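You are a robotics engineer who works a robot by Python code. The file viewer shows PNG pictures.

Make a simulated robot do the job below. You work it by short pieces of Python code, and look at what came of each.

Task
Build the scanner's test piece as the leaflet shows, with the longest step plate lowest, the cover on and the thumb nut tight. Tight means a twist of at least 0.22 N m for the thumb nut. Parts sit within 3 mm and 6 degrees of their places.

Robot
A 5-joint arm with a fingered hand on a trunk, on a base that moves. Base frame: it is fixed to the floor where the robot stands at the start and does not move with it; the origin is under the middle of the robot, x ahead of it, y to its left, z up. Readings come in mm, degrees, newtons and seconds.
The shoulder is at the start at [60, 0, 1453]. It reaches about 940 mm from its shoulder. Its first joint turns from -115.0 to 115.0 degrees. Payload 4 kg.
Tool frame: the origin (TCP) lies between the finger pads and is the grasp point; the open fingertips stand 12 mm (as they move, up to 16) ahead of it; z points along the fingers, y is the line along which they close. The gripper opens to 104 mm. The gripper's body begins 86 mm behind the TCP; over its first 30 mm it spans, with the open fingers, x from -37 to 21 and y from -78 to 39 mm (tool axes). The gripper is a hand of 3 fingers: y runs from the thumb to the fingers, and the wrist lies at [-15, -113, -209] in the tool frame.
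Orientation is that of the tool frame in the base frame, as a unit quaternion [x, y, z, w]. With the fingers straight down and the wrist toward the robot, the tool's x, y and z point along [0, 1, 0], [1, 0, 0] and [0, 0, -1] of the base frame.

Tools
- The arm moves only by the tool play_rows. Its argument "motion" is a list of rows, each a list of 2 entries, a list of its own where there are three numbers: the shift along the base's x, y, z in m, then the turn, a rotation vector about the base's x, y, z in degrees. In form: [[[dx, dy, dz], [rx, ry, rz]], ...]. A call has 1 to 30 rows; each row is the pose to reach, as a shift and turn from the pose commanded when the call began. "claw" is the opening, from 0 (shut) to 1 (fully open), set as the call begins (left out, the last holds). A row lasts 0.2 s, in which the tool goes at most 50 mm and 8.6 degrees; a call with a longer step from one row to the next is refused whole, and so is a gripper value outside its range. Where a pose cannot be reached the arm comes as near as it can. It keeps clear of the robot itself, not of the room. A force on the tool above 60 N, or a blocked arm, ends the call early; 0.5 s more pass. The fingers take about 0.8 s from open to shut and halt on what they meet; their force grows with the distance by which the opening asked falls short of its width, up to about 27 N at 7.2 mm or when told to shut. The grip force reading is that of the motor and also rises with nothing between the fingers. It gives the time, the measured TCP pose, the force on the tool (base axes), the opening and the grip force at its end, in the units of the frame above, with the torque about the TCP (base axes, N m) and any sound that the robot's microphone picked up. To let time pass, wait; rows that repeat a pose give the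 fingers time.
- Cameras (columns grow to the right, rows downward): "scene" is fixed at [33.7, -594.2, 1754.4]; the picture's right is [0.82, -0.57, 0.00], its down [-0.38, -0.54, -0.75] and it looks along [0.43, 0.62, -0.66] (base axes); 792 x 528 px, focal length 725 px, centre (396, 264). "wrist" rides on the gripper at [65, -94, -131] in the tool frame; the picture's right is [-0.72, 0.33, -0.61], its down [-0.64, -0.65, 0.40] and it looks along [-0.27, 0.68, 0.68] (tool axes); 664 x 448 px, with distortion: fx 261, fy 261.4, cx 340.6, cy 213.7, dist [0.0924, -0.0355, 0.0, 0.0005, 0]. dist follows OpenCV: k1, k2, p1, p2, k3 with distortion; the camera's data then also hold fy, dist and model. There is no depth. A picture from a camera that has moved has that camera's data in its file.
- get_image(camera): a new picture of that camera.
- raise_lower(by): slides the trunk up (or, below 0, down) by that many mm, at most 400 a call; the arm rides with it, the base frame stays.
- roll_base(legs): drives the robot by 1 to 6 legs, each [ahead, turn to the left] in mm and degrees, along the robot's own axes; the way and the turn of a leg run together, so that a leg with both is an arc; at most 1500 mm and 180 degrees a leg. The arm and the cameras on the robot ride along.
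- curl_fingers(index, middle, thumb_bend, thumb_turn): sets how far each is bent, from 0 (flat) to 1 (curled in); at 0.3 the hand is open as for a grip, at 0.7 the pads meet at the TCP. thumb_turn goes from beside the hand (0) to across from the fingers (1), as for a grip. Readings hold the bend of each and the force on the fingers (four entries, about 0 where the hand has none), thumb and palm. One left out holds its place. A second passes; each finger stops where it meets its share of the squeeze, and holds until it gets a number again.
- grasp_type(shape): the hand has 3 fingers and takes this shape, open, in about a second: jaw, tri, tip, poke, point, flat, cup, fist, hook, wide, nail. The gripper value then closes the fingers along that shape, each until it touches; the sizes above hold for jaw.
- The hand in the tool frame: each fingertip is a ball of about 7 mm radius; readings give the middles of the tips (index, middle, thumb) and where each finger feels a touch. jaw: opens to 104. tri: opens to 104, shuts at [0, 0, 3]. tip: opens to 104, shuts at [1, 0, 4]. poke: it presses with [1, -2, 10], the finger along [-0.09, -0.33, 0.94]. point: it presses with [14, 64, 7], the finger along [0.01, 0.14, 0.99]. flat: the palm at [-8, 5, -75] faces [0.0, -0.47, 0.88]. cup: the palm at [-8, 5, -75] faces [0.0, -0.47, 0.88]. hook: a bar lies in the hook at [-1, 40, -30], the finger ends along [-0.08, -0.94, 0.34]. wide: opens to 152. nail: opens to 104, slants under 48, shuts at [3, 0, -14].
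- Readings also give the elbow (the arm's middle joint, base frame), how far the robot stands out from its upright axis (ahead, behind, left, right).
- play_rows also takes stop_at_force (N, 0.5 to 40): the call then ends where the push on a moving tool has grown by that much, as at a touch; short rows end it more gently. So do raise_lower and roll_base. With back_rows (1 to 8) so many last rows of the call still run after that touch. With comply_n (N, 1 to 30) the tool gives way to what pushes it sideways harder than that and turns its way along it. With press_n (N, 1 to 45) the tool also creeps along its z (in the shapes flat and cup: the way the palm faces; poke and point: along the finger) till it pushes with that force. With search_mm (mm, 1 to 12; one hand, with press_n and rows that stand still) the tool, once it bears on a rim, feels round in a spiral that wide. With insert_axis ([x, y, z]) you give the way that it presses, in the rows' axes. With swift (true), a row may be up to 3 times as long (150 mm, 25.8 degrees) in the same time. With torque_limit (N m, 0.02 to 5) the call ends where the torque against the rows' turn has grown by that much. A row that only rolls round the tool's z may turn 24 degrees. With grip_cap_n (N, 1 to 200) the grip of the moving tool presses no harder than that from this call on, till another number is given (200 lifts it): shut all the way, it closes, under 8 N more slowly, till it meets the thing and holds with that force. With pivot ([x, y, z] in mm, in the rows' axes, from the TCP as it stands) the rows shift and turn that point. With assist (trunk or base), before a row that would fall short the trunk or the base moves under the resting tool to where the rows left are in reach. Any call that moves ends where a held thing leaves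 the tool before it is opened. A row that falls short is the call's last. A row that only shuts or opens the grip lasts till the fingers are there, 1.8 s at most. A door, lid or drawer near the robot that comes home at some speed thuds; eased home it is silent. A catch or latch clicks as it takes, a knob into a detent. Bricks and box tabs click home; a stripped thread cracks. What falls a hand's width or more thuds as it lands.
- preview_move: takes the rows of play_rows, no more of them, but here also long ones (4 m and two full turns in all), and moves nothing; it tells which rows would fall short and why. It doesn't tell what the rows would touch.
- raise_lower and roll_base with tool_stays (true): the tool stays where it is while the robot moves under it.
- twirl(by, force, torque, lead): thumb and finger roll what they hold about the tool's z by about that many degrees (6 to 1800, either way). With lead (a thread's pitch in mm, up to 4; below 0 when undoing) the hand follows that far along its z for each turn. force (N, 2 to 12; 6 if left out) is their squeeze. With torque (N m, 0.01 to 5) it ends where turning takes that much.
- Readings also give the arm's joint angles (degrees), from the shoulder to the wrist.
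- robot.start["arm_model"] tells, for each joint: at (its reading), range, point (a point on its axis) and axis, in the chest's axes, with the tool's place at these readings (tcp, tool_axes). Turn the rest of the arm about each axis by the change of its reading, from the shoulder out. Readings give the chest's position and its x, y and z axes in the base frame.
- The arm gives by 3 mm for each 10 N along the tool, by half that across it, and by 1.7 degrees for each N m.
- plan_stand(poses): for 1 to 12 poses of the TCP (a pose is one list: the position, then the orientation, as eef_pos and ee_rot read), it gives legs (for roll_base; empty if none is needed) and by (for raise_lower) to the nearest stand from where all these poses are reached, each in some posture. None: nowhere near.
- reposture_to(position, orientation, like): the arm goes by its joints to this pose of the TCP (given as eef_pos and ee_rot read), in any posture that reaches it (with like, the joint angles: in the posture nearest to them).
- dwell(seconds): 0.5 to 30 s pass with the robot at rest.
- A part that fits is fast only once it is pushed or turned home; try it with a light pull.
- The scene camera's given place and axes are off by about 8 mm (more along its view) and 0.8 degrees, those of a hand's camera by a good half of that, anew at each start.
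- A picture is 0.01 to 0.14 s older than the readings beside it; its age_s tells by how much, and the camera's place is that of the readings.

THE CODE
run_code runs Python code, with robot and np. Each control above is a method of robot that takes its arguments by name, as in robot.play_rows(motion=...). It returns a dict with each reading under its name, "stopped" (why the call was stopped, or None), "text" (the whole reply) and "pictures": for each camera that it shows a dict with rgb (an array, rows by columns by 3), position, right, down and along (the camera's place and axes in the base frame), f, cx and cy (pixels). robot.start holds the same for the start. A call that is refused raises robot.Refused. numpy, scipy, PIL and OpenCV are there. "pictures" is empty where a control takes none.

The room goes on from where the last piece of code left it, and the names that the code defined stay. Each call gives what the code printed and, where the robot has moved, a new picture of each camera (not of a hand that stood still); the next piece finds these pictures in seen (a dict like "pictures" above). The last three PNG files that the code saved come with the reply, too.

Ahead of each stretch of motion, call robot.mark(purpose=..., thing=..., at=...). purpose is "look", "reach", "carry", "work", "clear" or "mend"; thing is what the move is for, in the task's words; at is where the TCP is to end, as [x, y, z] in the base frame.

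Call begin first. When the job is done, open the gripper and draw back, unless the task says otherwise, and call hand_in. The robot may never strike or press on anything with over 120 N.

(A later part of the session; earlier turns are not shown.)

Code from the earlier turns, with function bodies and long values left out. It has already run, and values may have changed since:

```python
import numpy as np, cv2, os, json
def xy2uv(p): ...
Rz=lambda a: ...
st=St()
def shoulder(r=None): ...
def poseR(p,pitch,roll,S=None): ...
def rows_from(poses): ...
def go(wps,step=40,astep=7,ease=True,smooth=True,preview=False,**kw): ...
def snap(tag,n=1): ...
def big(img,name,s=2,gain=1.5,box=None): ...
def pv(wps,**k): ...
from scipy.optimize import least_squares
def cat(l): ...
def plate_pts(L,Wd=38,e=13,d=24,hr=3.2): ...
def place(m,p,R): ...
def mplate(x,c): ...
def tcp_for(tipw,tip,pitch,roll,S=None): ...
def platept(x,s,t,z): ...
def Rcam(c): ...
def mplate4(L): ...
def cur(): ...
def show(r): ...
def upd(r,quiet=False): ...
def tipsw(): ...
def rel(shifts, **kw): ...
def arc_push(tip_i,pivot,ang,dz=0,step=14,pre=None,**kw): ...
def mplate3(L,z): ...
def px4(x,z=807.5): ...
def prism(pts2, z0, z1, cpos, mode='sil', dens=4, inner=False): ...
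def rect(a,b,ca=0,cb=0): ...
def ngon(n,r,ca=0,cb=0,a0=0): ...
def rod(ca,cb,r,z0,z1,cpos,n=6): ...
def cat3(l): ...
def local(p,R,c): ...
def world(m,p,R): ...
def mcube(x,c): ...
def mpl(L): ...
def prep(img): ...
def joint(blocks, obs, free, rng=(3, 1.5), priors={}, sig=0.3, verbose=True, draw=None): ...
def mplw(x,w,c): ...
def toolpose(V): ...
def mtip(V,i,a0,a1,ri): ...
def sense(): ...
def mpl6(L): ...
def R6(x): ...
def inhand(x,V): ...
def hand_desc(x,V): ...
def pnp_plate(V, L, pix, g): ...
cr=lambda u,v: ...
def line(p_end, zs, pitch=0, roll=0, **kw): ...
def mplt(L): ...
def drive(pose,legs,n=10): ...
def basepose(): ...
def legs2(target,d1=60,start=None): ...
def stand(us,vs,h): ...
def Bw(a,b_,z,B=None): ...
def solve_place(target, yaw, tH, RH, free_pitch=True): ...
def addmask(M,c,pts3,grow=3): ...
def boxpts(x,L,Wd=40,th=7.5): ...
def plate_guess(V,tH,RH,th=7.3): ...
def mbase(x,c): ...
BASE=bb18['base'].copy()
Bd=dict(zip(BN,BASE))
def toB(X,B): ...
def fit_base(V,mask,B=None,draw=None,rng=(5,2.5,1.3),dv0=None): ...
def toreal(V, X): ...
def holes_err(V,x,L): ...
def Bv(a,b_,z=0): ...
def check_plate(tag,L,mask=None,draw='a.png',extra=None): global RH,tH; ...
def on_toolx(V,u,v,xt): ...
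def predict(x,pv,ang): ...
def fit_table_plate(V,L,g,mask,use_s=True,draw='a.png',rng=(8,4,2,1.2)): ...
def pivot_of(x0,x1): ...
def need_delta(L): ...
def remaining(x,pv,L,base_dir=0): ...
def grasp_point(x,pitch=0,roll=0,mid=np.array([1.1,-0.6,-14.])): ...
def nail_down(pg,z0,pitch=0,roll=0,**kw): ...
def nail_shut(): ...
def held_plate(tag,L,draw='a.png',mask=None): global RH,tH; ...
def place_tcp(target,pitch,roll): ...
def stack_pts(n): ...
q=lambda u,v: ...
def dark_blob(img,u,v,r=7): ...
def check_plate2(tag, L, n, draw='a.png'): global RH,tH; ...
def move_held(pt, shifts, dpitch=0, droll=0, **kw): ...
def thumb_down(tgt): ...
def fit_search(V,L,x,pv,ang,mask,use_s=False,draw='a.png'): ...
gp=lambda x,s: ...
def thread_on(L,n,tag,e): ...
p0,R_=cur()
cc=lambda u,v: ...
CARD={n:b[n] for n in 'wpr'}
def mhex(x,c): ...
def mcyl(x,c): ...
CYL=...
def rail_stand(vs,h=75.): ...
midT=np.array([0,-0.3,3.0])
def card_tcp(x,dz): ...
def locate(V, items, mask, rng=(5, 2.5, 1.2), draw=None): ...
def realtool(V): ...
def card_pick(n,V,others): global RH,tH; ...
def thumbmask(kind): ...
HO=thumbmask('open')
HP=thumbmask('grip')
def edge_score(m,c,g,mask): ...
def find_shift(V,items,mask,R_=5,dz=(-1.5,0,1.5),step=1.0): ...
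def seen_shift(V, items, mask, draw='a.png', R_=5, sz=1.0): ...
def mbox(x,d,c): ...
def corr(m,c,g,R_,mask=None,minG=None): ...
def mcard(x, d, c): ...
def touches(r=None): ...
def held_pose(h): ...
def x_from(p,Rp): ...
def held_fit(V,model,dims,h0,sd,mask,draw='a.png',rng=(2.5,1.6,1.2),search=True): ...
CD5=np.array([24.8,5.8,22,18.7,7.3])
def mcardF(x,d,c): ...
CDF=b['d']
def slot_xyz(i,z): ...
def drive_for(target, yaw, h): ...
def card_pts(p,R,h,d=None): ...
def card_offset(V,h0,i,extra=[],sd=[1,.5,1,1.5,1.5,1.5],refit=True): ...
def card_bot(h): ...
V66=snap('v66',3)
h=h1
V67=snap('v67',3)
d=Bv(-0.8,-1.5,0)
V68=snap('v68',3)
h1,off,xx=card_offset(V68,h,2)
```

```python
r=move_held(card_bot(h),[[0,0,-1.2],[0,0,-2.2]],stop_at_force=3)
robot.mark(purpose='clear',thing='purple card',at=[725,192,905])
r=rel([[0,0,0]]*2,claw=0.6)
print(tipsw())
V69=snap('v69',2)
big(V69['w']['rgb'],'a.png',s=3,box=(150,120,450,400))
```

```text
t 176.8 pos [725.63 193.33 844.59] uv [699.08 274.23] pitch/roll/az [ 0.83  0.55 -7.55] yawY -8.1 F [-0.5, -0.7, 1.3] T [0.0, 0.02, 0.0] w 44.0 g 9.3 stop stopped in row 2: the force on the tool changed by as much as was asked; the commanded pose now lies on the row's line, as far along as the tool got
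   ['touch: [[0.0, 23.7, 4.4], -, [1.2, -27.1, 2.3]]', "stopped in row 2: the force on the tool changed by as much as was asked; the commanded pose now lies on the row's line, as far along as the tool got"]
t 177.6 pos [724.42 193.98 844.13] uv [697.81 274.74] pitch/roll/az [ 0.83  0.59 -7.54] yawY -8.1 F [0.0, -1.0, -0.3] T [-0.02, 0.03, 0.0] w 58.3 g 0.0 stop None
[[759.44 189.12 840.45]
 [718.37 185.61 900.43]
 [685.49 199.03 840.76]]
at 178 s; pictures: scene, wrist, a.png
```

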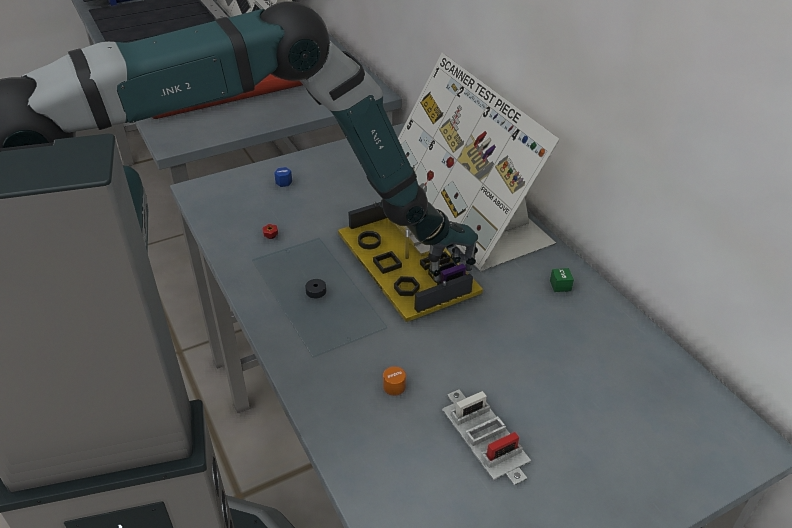

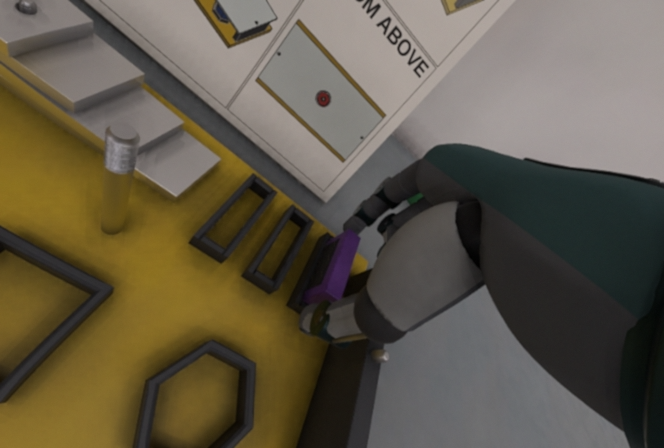

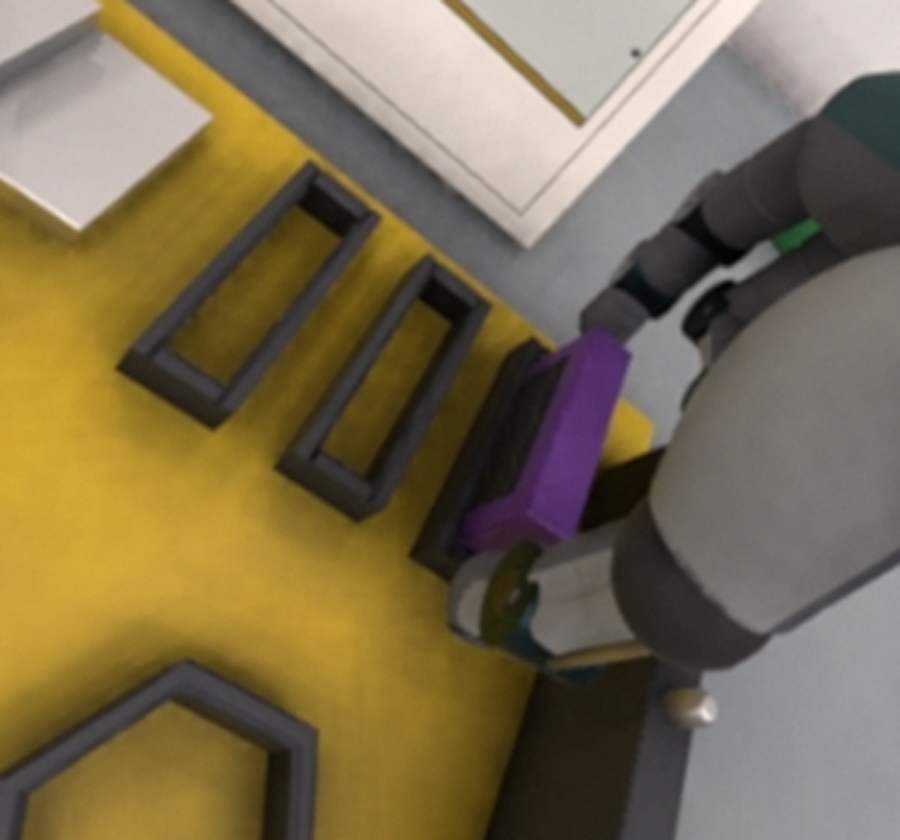

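```python
print(basepose(), xy2uv(*shoulder()[:2]))
def back_for(card):
    # straight drive so that the tool's y lies along the card
    s=basepose(); dirn=np.array([np.cos(np.radians(s[2])),np.sin(np.radians(s[2])),0])
    def f(d):
        S=shoulder()+dirn*d[0]; R=poseR(card[:3],0,0,S)[0]; return [np.degrees(np.arctan2(R[1,1],R[0,1]))-card[3]]
    d=float(least_squares(f,[-300.]).x[0]); return d,dirn
d,dirn=back_for(CARD['w']); print(d)
p0,_=cur()
tgt=np.r_[CARD['w'][:2],900]-dirn*d
print(p0,tgt)
wps=[(p0+[0,0,35],0.5,0.3),(np.r_[p0[:2]*0.8+tgt[:2]*0.2,897],0,0),(tgt,0,0)]
print(pv(wps))
```

```text
Traceback (most recent call last):
  File "code91", line 1, in <module>
    print(basepose(), xy2uv(*shoulder()[:2]))
                      ~~~~~^^^^^^^^^^^^^^^^^
TypeError: xy2uv() takes 1 positional argument but 2 were given
at 178 s; pictures: none, as the robot has not moved
```

```python
print(basepose(), xy2uv(shoulder()[:2]))
def back_for(card):
    # straight drive so that the tool's y lies along the card
    s=basepose(); dirn=np.array([np.cos(np.radians(s[2])),np.sin(np.radians(s[2])),0])
    def f(d):
        S=shoulder()+dirn*d[0]; R=poseR(card[:3],0,0,S)[0]; return [np.degrees(np.arctan2(R[1,1],R[0,1]))-card[3]]
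    d=float(least_squares(f,[-300.]).x[0]); return d,dirn
d,dirn=back_for(CARD['w']); print(d)
p0,_=cur()
tgt=np.r_[CARD['w'][:2],900]-dirn*d
print(p0,tgt)
wps=[(p0+[0,0,35],0.5,0.3),(np.r_[p0[:2]*0.8+tgt[:2]*0.2,897],0,0),(tgt,0,0)]
print(pv(wps))
```

```text
[ 79.45 206.65  69.02] [ 70.73 271.27]
-303.67066184617005
[724.42 193.98 844.13] [665.8  220.56 900.  ]
every row is in reach
at 178 s; pictures: scene, wrist
```

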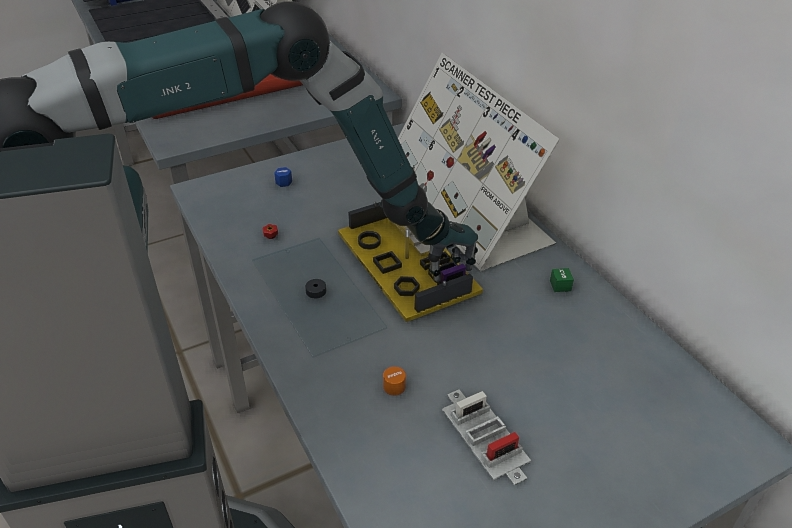

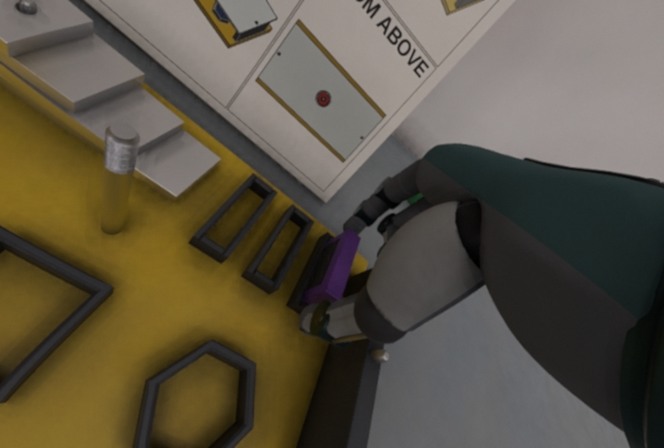

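```python
tgt[2]=885
wps=[(p0+[0,0,28],0.5,0.3),(np.r_[p0[:2]*0.75+tgt[:2]*0.25,884],0,0),(tgt,0,0)]
robot.mark(purpose='clear',thing='purple card',at=[float(x) for x in tgt])
go(wps,claw=0.64)
V70=snap('v70',2)
robot.mark(purpose='reach',thing='white card',at=[557,-63,835])
upd(robot.roll_base(legs=[[d-4,0]]))
V71=snap('v71',3)
print(basepose())
```

```text
t 178.8 pos [665.8  219.26 885.07] uv [636.7  293.23] pitch/roll/az [ 0.3  -0.13 -5.75] yawY -5.7 F [-0.2, 0.5, -0.1] T [-0.03, 0.05, 0.0] w 67.7 g 0.0 stop None
t 181.2 pos [555.52 -66.78 884.43] uv [559.51  -3.47] pitch/roll/az [ 0.08 -0.   -5.59] yawY -5.6 F [0.0, 0.1, 1.3] T [0.03, 0.03, 0.05] w 67.7 g 0.0 stop None
[-30.3  -80.85  69.11]
at 181 s; pictures: scene, wrist
```

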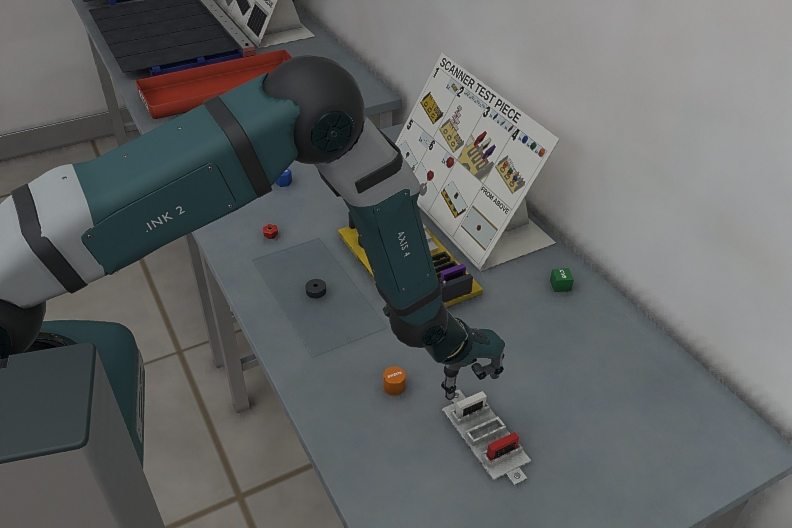

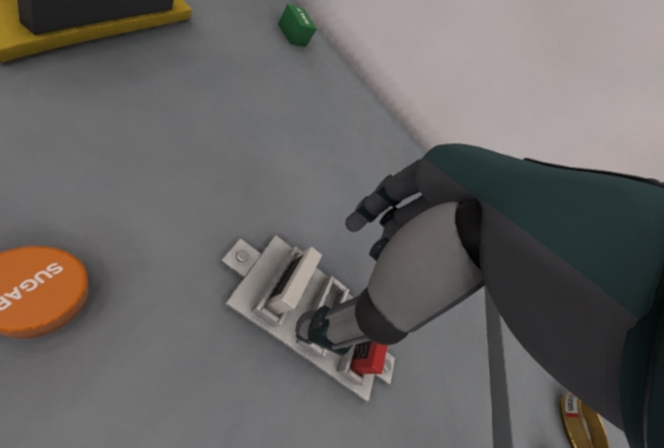

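```python
print(CD5,CYL,midT)
s=seen_shift(V71,[(mcard,CARD['w'],CD5),(mcard,CARD['r'],CD5),(mcyl,CYL)],HO,R_=7)
p,R=toolpose(V71); print(p,cur()[0]); print('card in tool',R.T@(CARD['w'][:3]+s-p))
```

```text
[24.8  5.8 22.  18.7  7.3] [489.09  55.67 798.87  18.61  31.41] [ 0.  -0.3  3. ]
s [-1.13 -2.18  0.78] sd [0.05 0.05 0.11]
[('v71w', 43, 0.21), ('v71w', 17, 0.24), ('v71w', 22, 0.25)]
[555.06 -67.44 884.79] [555.52 -66.78 884.43]
card in tool [ 2.39  0.57 44.1 ]
at 181 s; pictures: a.png
```

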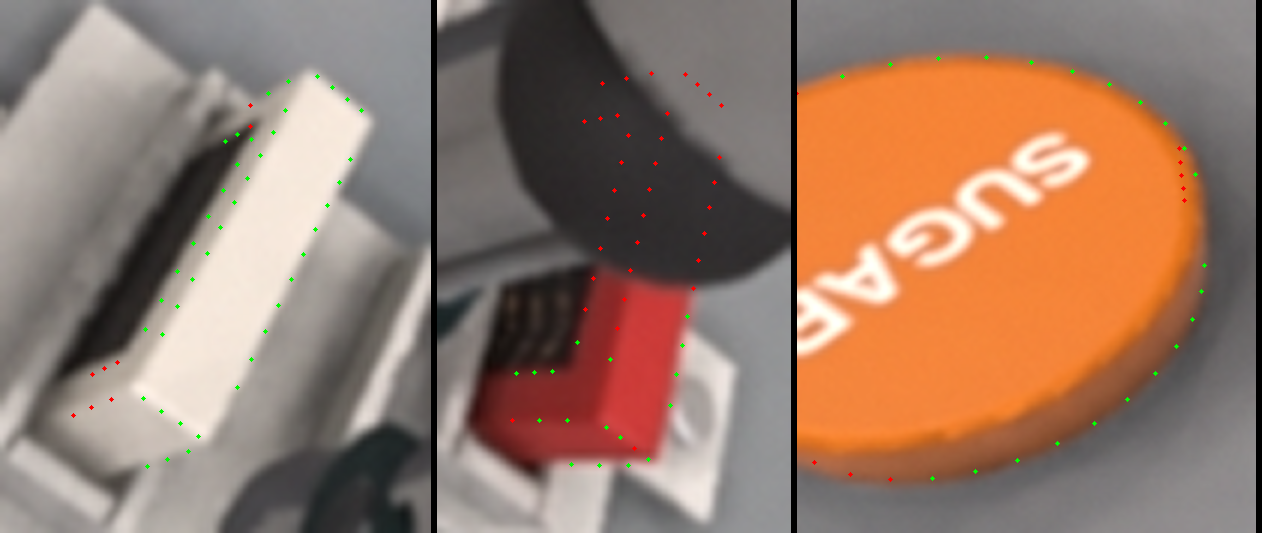

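```python
ct=R.T@(CARD['w'][:3]+s-p)
dd=R@(ct-[0,-0.5,-5.3]); p0,_=cur()
go([(p0+dd*[1,1,0.5],0,0),(p0+dd,0,0)],step=20)
V72=snap('v72',3)
s=seen_shift(V72,[(mcard,CARD['w'],CD5),(mcard,CARD['r'],CD5)],HO,R_=7)
p,R=toolpose(V72); print(p,cur()[0]); print('card in tool',R.T@(CARD['w'][:3]+s-p))
```

```text
t 182.4 pos [557.98 -63.39 835.5 ] uv [561.56   0.19] pitch/roll/az [ 0.08  0.03 -5.4 ] yawY -5.5 F [0.3, 0.0, -0.4] T [-0.01, 0.01, -0.02] w 67.7 g 0.0 stop None
s [-0.58 -0.13  2.5 ] sd [0.09 0.11 0.13]
[('v72w', 45, 0.33), ('v72w', 32, 0.2)]
[558.03 -62.78 835.76] [557.98 -63.39 835.5 ]
card in tool [-0.48 -1.47 -6.65]
at 182 s; pictures: scene, wrist, a.png
```

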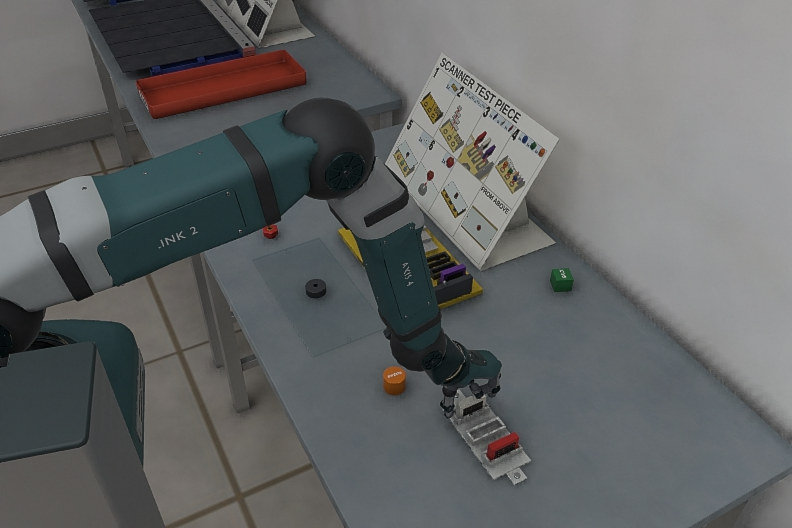

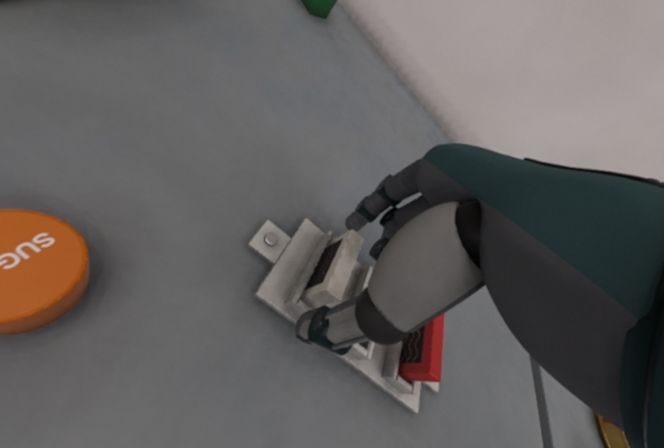

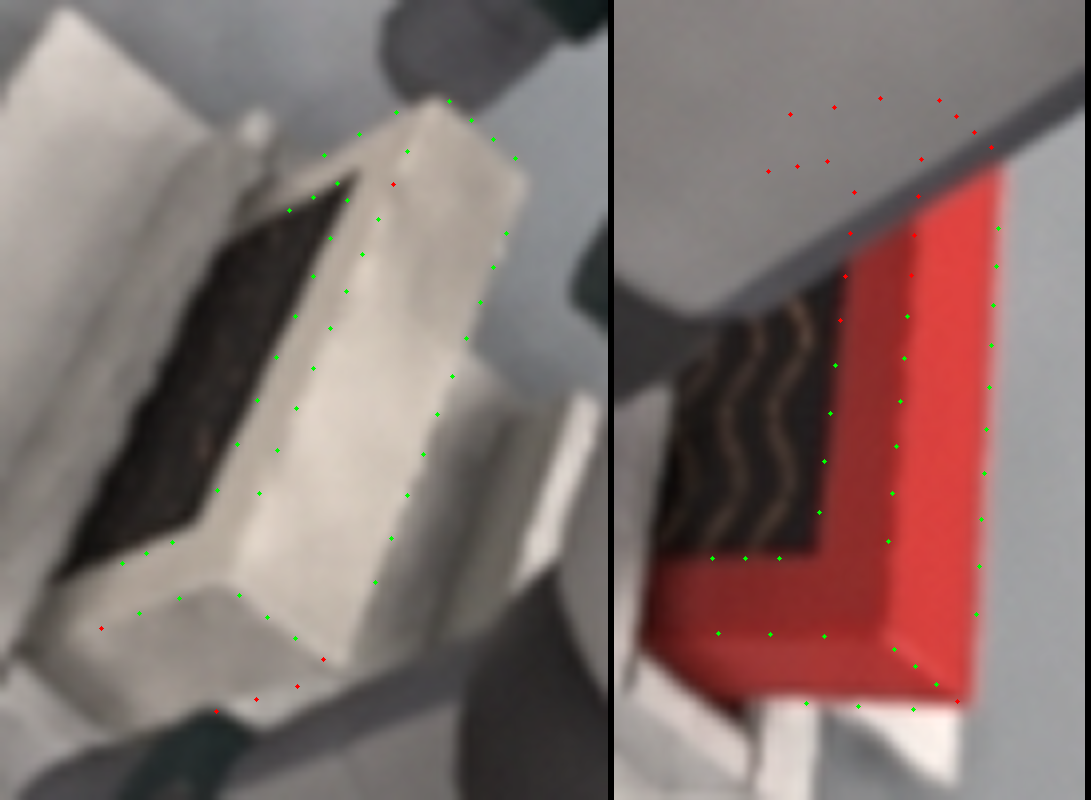

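```python
r=rel([[0,0,0]],claw=0,grip_cap_n=10)
print(touches())
```

```text
t 183.1 pos [558.18 -63.75 835.72] uv [561.81  -0.15] pitch/roll/az [ 0.09  0.01 -5.43] yawY -5.5 F [0.6, -0.5, -0.5] T [0.02, 0.0, 0.0] w 53.4 g 0.0 stop None
None
at 183 s; pictures: scene, wrist
```

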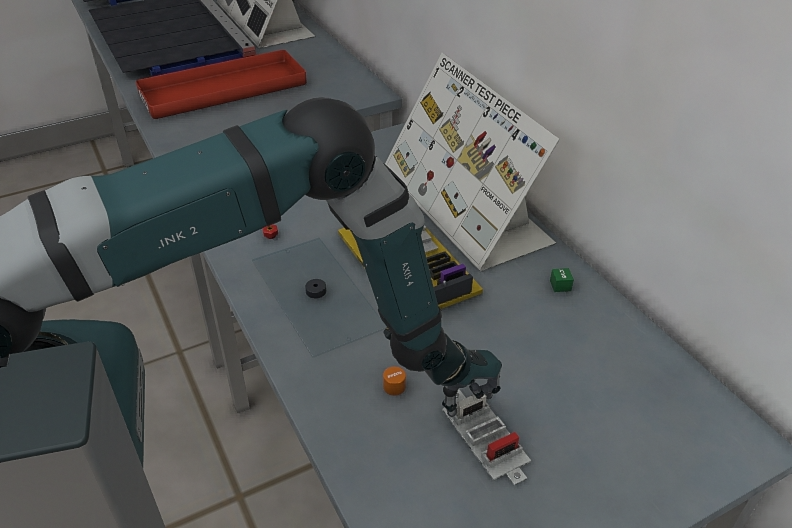

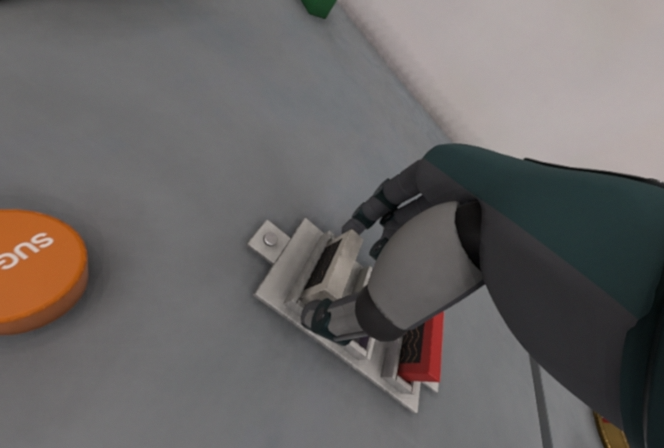

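```python
r=rel([[0,0,0]]*3)
print(touches())
```

```text
t 184.3 pos [557.83 -63.23 835.53] uv [561.4    0.32] pitch/roll/az [ 0.13  0.05 -5.39] yawY -5.5 F [0.7, -0.2, -0.7] T [0.0, -0.02, 0.01] w 44.3 g 9.9 stop None
   ['mean force: [0.84, 0.3, 0.16]', 'touch: [[0.1, 23.8, 3.4], -, [0.1, -26.5, 2.8]]']
[[0.1, 23.8, 3.4], None, [0.1, -26.5, 2.8]]
at 184 s; pictures: scene, wrist
```

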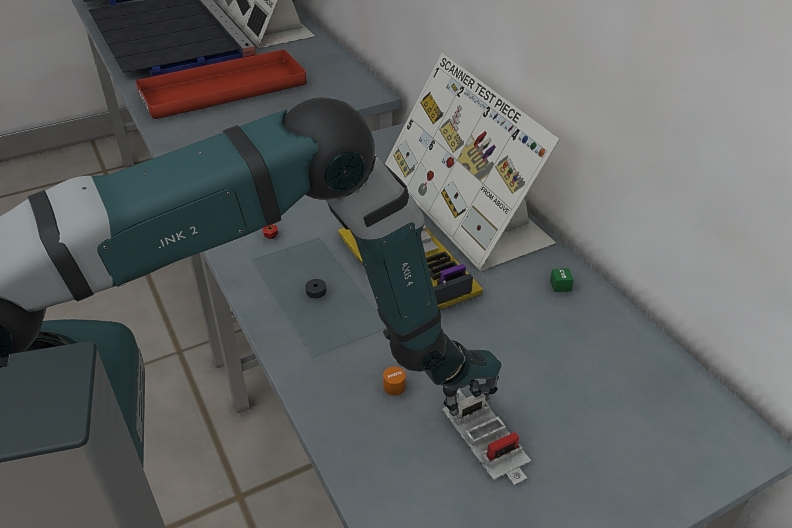

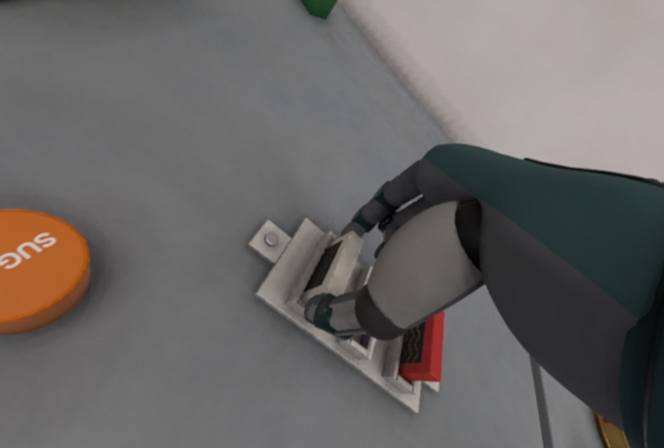

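```python
h=np.array([-0.3,-1.6,-6.3,0,0,0.])
def plan_card(i,h,z=907):
    s=basepose(); dirn=np.array([np.cos(np.radians(s[2])),np.sin(np.radians(s[2])),0])
    d=drive_for(slot_xyz(i,870),BASE[3],h)
    t,Rh=held_pose(h); p=tcp_for(slot_xyz(i,870),t,0,0,shoulder()+dirn*d)-dirn*d; p[2]=z
    return d,p
d,tgt=plan_card(1,h,902); print(d,tgt)
p0,_=cur()
robot.mark(purpose='carry',thing='white card',at=[float(x) for x in slot_xyz(1,846)])
rows=rows_from([(p0+[0,0,z],poseR(p0,0,0)[0]) for z in(3,9,18,30)]+[(q,poseR(q,0,0)[0]) for q in [p0+(tgt-p0)*[f,f,g] for f,g in((0.1,0.7),(0.4,0.92),(0.8,1),(1,1))]])
upd(robot.play_rows(motion=rows))
V73=snap('v73',3)
h1=held_fit(V73,mcardF,CDF,h,[1.5,.5,1.5,2,2,2],HP,draw='a.png',search=True)
```

```text
328.05321752887124 [610.1  -79.99 902.  ]
t 186.4 pos [610.26 -80.21 903.  ] uv [615.42 -10.61] pitch/roll/az [-0.07 -0.14 -6.48] yawY -6.5 F [0.1, -0.3, 0.0] T [0.01, 0.0, 0.01] w 44.4 g 10.8 stop None
   ['touch: [[-0.2, 23.1, 4.1], -, [-0.3, -26.9, 3.5]]']
h [-0.5  -2.29 -6.77  2.2  -1.32  1.57] sd [0.19 0.29 0.37 0.69 0.2  0.28]
[('v73w', 55, 0.19)]
at 186 s; pictures: scene, wrist, a.png
```

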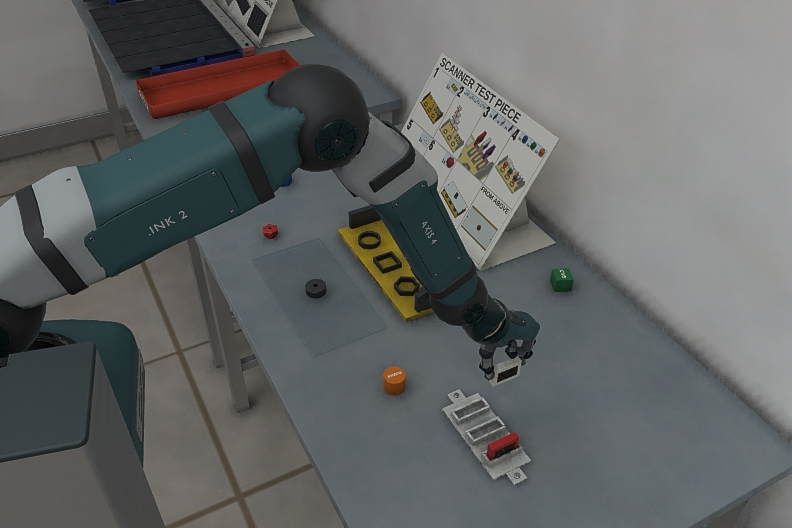

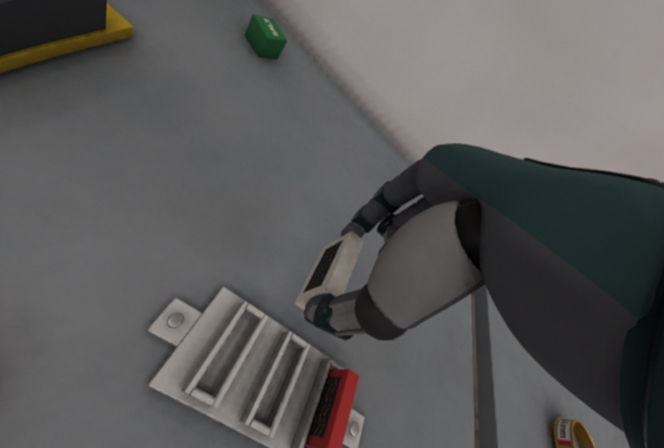

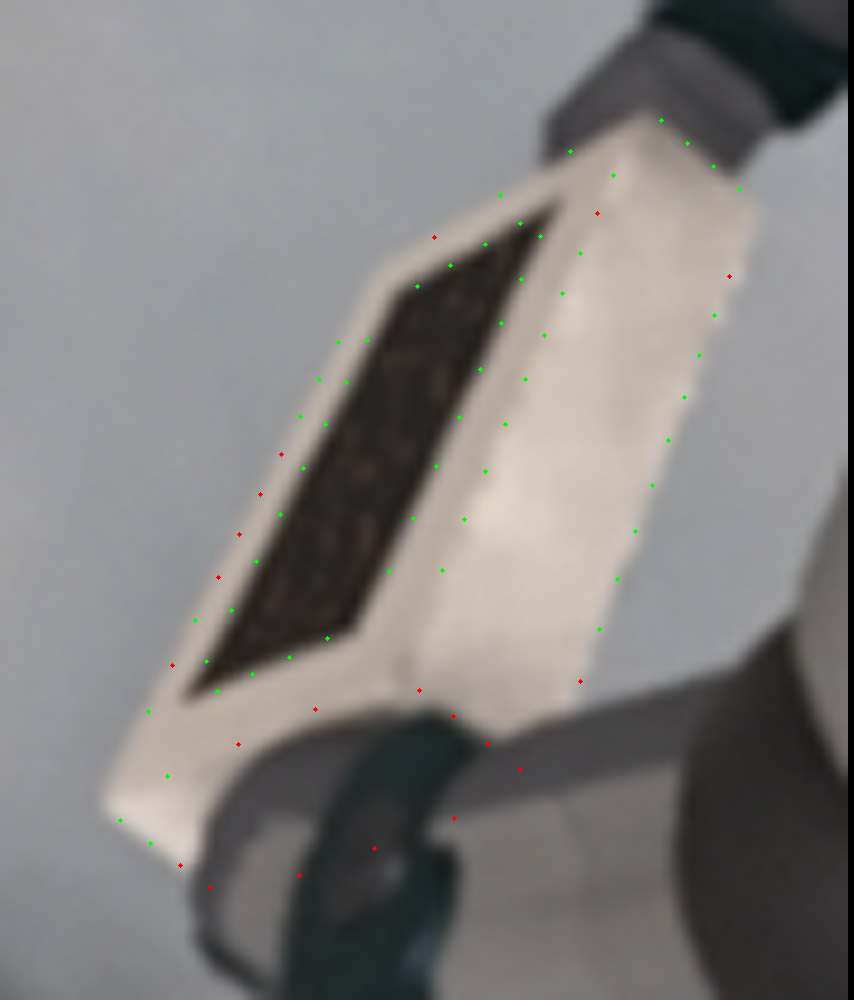

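```python
h=h1.copy(); h[3]=1.2
d=drive_for(slot_xyz(1,870),BASE[3],h); print(d)
upd(robot.roll_base(legs=[[d,0]]))
V74=snap('v74',3)
def box_pts(c,yaw,hx,hy,z0,z1): return np.array([np.r_[c[:2],0]+Rz(yaw)@[sx*hx,sy*hy,z] for sx in(1,-1) for sy in(1,-1) for z in(z0,z1)])
placed=[box_pts(slot_xyz(2,0),BASE[3],25.5,6.5,826,851.5)]
h1,off,xx=card_offset(V74,h,1,placed)
```

```text
310.4922155007082
t 189.0 pos [721.61 214.   901.51] uv [692.74 294.32] pitch/roll/az [-0.06 -0.17 -6.51] yawY -6.4 F [-0.6, -0.3, 0.2] T [0.01, 0.0, 0.0] w 42.1 g 9.7 stop None
   ['touch: [[0.1, 23.3, 3.9], -, [-2.0, -27.0, 3.0]]']
h [-0.71 -2.89 -7.01  1.92 -1.5  -0.04] sd [0.18 0.26 0.35 0.57 0.18 0.23]
[('v74w', 60, 0.19)]
dv_v74 [ 0.18  0.81 -0.84  0.15  0.09  0.04] sd [0.23 0.22 0.13 0.05 0.06 0.04]
[('v74w', 145, 0.12)]
top-slot [ -6.01 -13.95  81.45] bot-slot [ -7.15 -14.88  46.05] yaw err 0.2103530011359842 tilt [-1.3  2. ]
at 189 s; pictures: scene, wrist, a.png, b.png
```

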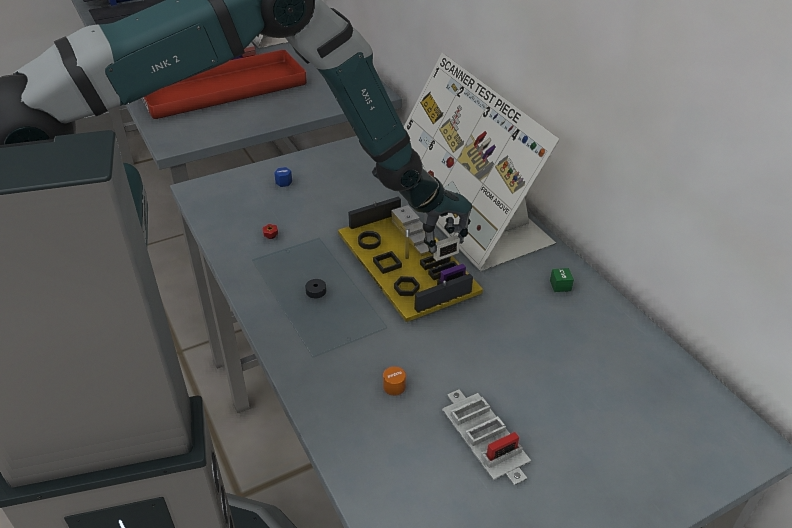

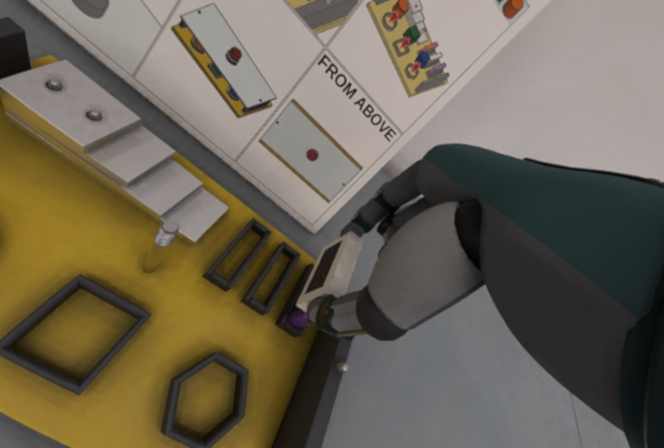

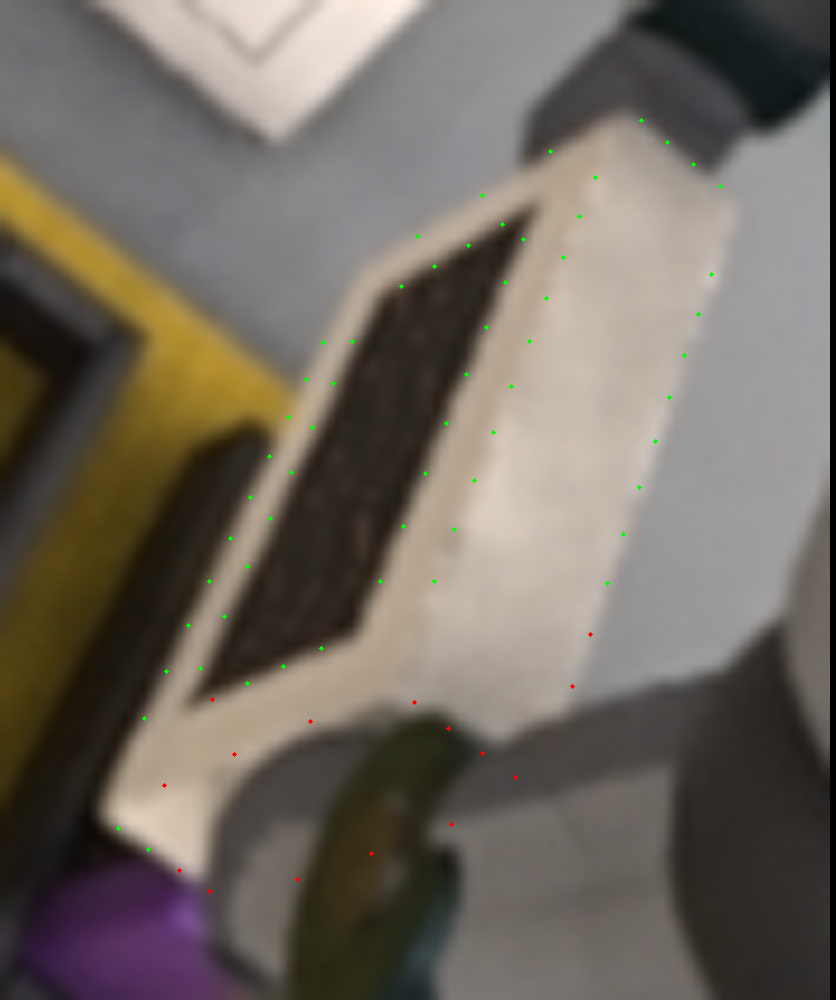

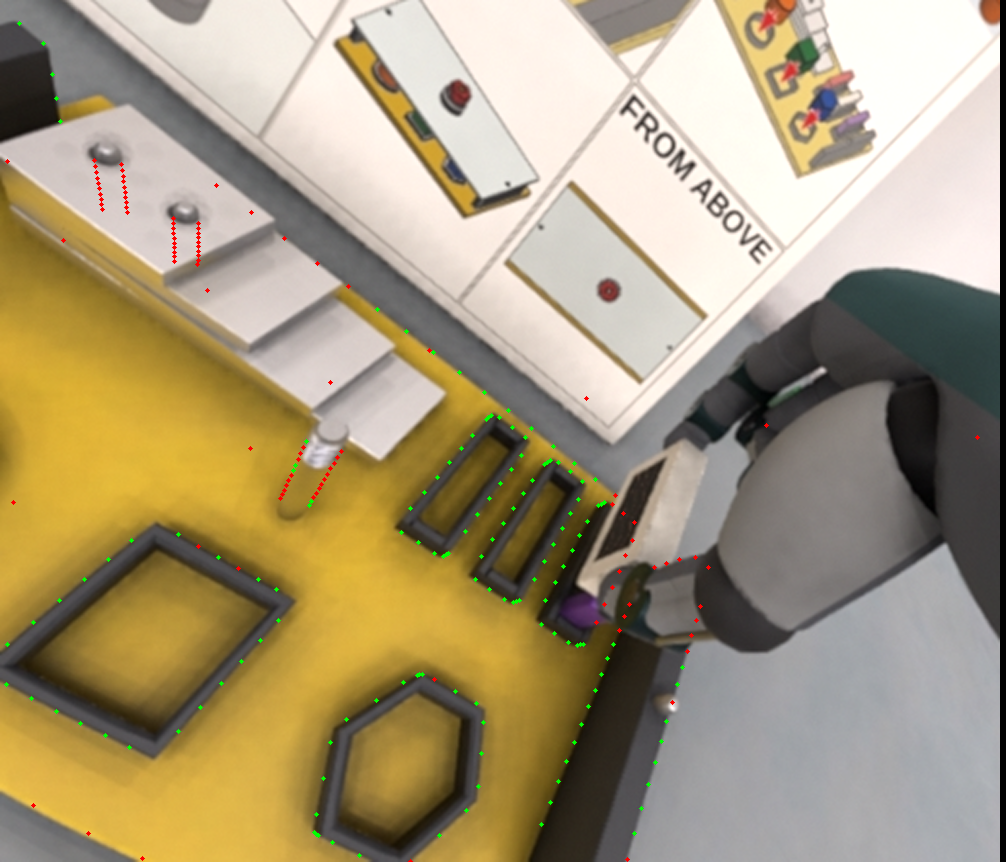

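```python
print(st.r['text'])
def aim(V,h,pt,target,yaw,wy=1.0,wt=0.5,rollmax=3):
    # pose (in arm readings) that brings the held point pt (tool) to target (base model), upright and at that yaw
    pr,Rr=realtool(V); p0,R0=V['p'],V['R']; dR=Rr@R0.T; Rh=held_pose(h)[1]
    def f(x):
        R=poseR(x[:3],x[3],x[4])[0]; X=pr+(x[:3]-p0)+dR@R@pt; xx=x_from(X,dR@R@Rh)
        return np.r_[(X-target)*10,wy*((xx[3]-yaw+180)%360-180),wt*xx[4:6],0.1*x[3],0.1*x[4]]
    so=least_squares(f,np.r_[p0,0,0]); print('aim',so.x,'left: yaw',so.fun[3]/wy,'tilt',so.fun[4:6]/wt); return so.x[:3],so.x[3],so.x[4]
h=h1.copy(); h[3]=1.3
A=aim(V74,h,card_bot(h),slot_xyz(1,BASE[2]+Bd['sh']+4)+Bv(0,-0.6),BASE[3])
```

```text
time: 189.0
eef_pos: [721.8, 214.2, 902.5]
ee_rot: [0.745, 0.667, -0.001, 0.001]
force: [-0.6, -0.3, 0.2]
wrist_torque: [0.01, 0.0, 0.0]
width: 42.1
gripper_force: 9.7
shape: tip
bend: [0.54, 1.0, 0.53, 1.0]
finger forces: [10.3, 0.0, 0.1, 0.0, 10.3, 0.0]
fingertips: [[0.3, 28.3, 4.0], [-9.7, -3.7, -58.4], [-2.1, -31.7, 3.2]]
touch: [[0.1, 23.3, 3.9], -, [-2.0, -27.0, 3.0]]
joint angles: [75.6, 67.6, 0.0, 88.3, 0.0, -12.8, -0.1]
elbow: [432.1, 231.8, 1418.3]
trunk travel left (down, up): [-838.0, 152.0]
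robot x, y, heading: [87.2, 212.1, 69.1]
stands out: [286.0, 286.0, 326.0, 646.0]
chest position: [82.2, 213.3, 1325.9]
chest axes: [[0.3562, 0.9344, 0.0004], [-0.9344, 0.3562, 0.0001], [0.0, -0.0004, 1.0]]
aim [729.31 226.94 859.56   1.13   1.62] left: yaw -0.058376073092773595 tilt [-0.43  0.09]
at 189 s; pictures: none, as the robot has not moved
```

```python
p0,_=cur(); pa,pi_,ro_=A
go([(np.r_[pa[:2],p0[2]-18],pi_,ro_),(pa,pi_,ro_)],step=15)
V75=snap('v75',3)
h1,off,xx=card_offset(V75,h,1,placed)
```

```text
t 190.3 pos [729.87 227.4  858.83] uv [699.43 308.56] pitch/roll/az [ 1.    1.5  -5.31] yawY -6.6 F [0.6, -1.0, -1.0] T [-0.02, 0.01, 0.03] w 42.1 g 9.3 stop None
   ['touch: [[0.2, 23.5, 4.0], -, [-0.7, -27.1, 3.0]]']
h [-0.46 -2.9  -7.22  2.43 -1.28  0.26] sd [0.18 0.26 0.34 0.56 0.18 0.23]
[('v75w', 62, 0.25)]
dv_v75 [ 0.96  0.82 -1.36  0.23 -0.02  0.06] sd [0.25 0.16 0.1  0.05 0.07 0.04]
[('v75w', 105, 0.18)]
top-slot [ 0.54  0.11 39.79] bot-slot [-0.22 -0.06  4.37] yaw err -0.20905243501456638 tilt [-0.15  1.26]
at 190 s; pictures: scene, wrist, a.png, b.png
```

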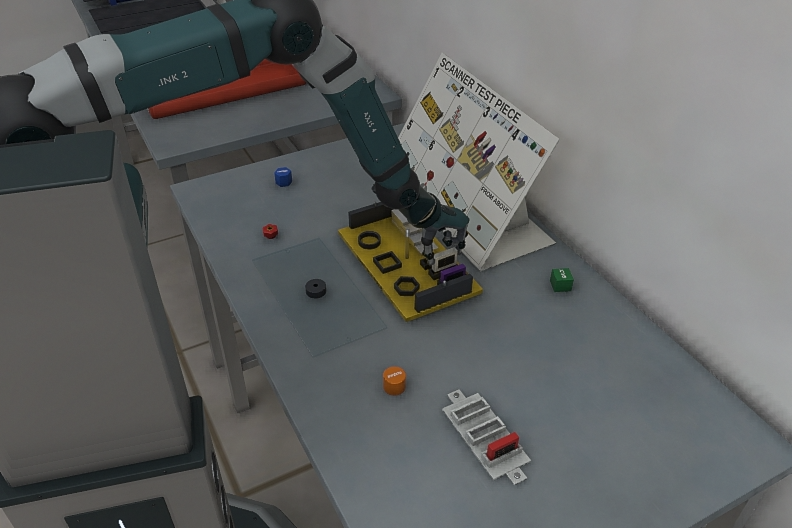

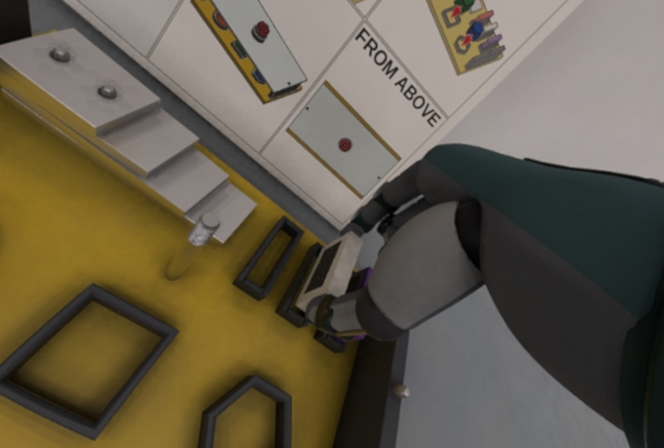

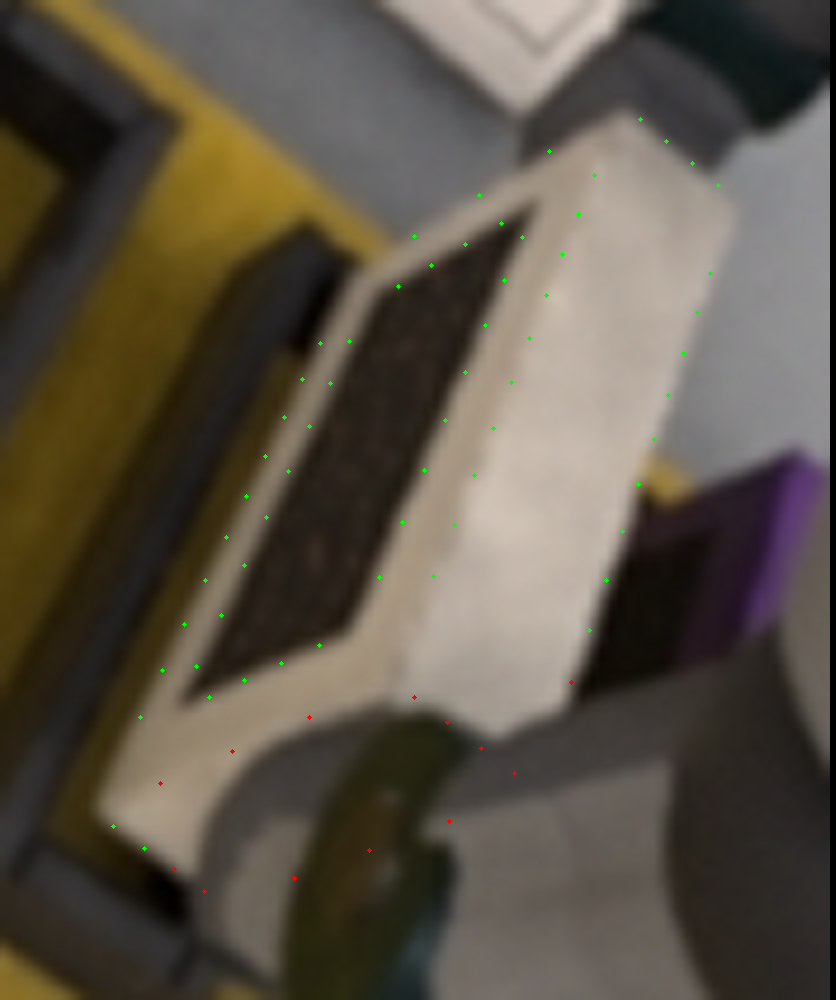

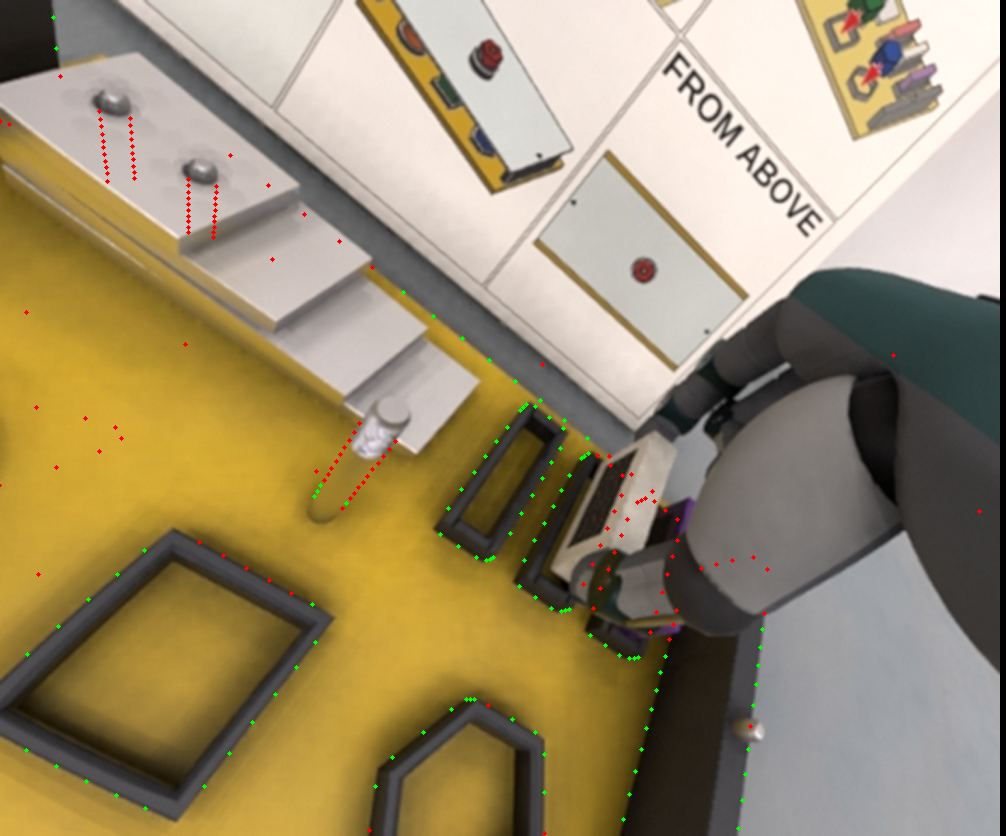

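```python
h=h1
d=Bv(0.2,-0.6,0)
r=move_held(card_bot(h),[d+[0,0,-z] for z in(3,6,9,12,15,17,18.5)],stop_at_force=3.5)
V76=snap('v76',3)
h1,off,xx=card_offset(V76,h,1,placed)
```

```text
t 192.5 pos [729.5  226.73 843.27] uv [699.14 307.86] pitch/roll/az [ 0.93  1.32 -5.45] yawY -6.4 F [0.7, -0.2, 1.5] T [-0.04, 0.04, 0.0] w 42.4 g 10.3 stop stopped in row 7: the force on the tool changed by as much as was asked; the commanded pose now lies on the row's line, as far along as the tool got
   ['touch: [[0.3, 22.1, 4.6], -, [-1.1, -27.1, 2.6]]', "stopped in row 7: the force on the tool changed by as much as was asked; the commanded pose now lies on the row's line, as far along as the tool got"]
h [ 0.35 -2.74 -7.44  3.01 -1.42  1.39] sd [0.25 0.34 0.49 0.65 0.23 0.26]
[('v76w', 50, 0.29)]
dv_v76 [ 0.42  1.17 -0.16  0.16  0.1   0.06] sd [0.21 0.15 0.08 0.05 0.06 0.04]
[('v76w', 106, 0.17)]
top-slot [ 0.52  0.03 23.71] bot-slot [ -0.66  -0.21 -11.69] yaw err -1.289070748573205 tilt [-0.16  1.94]
at 192 s; pictures: scene, wrist, a.png, b.png
```

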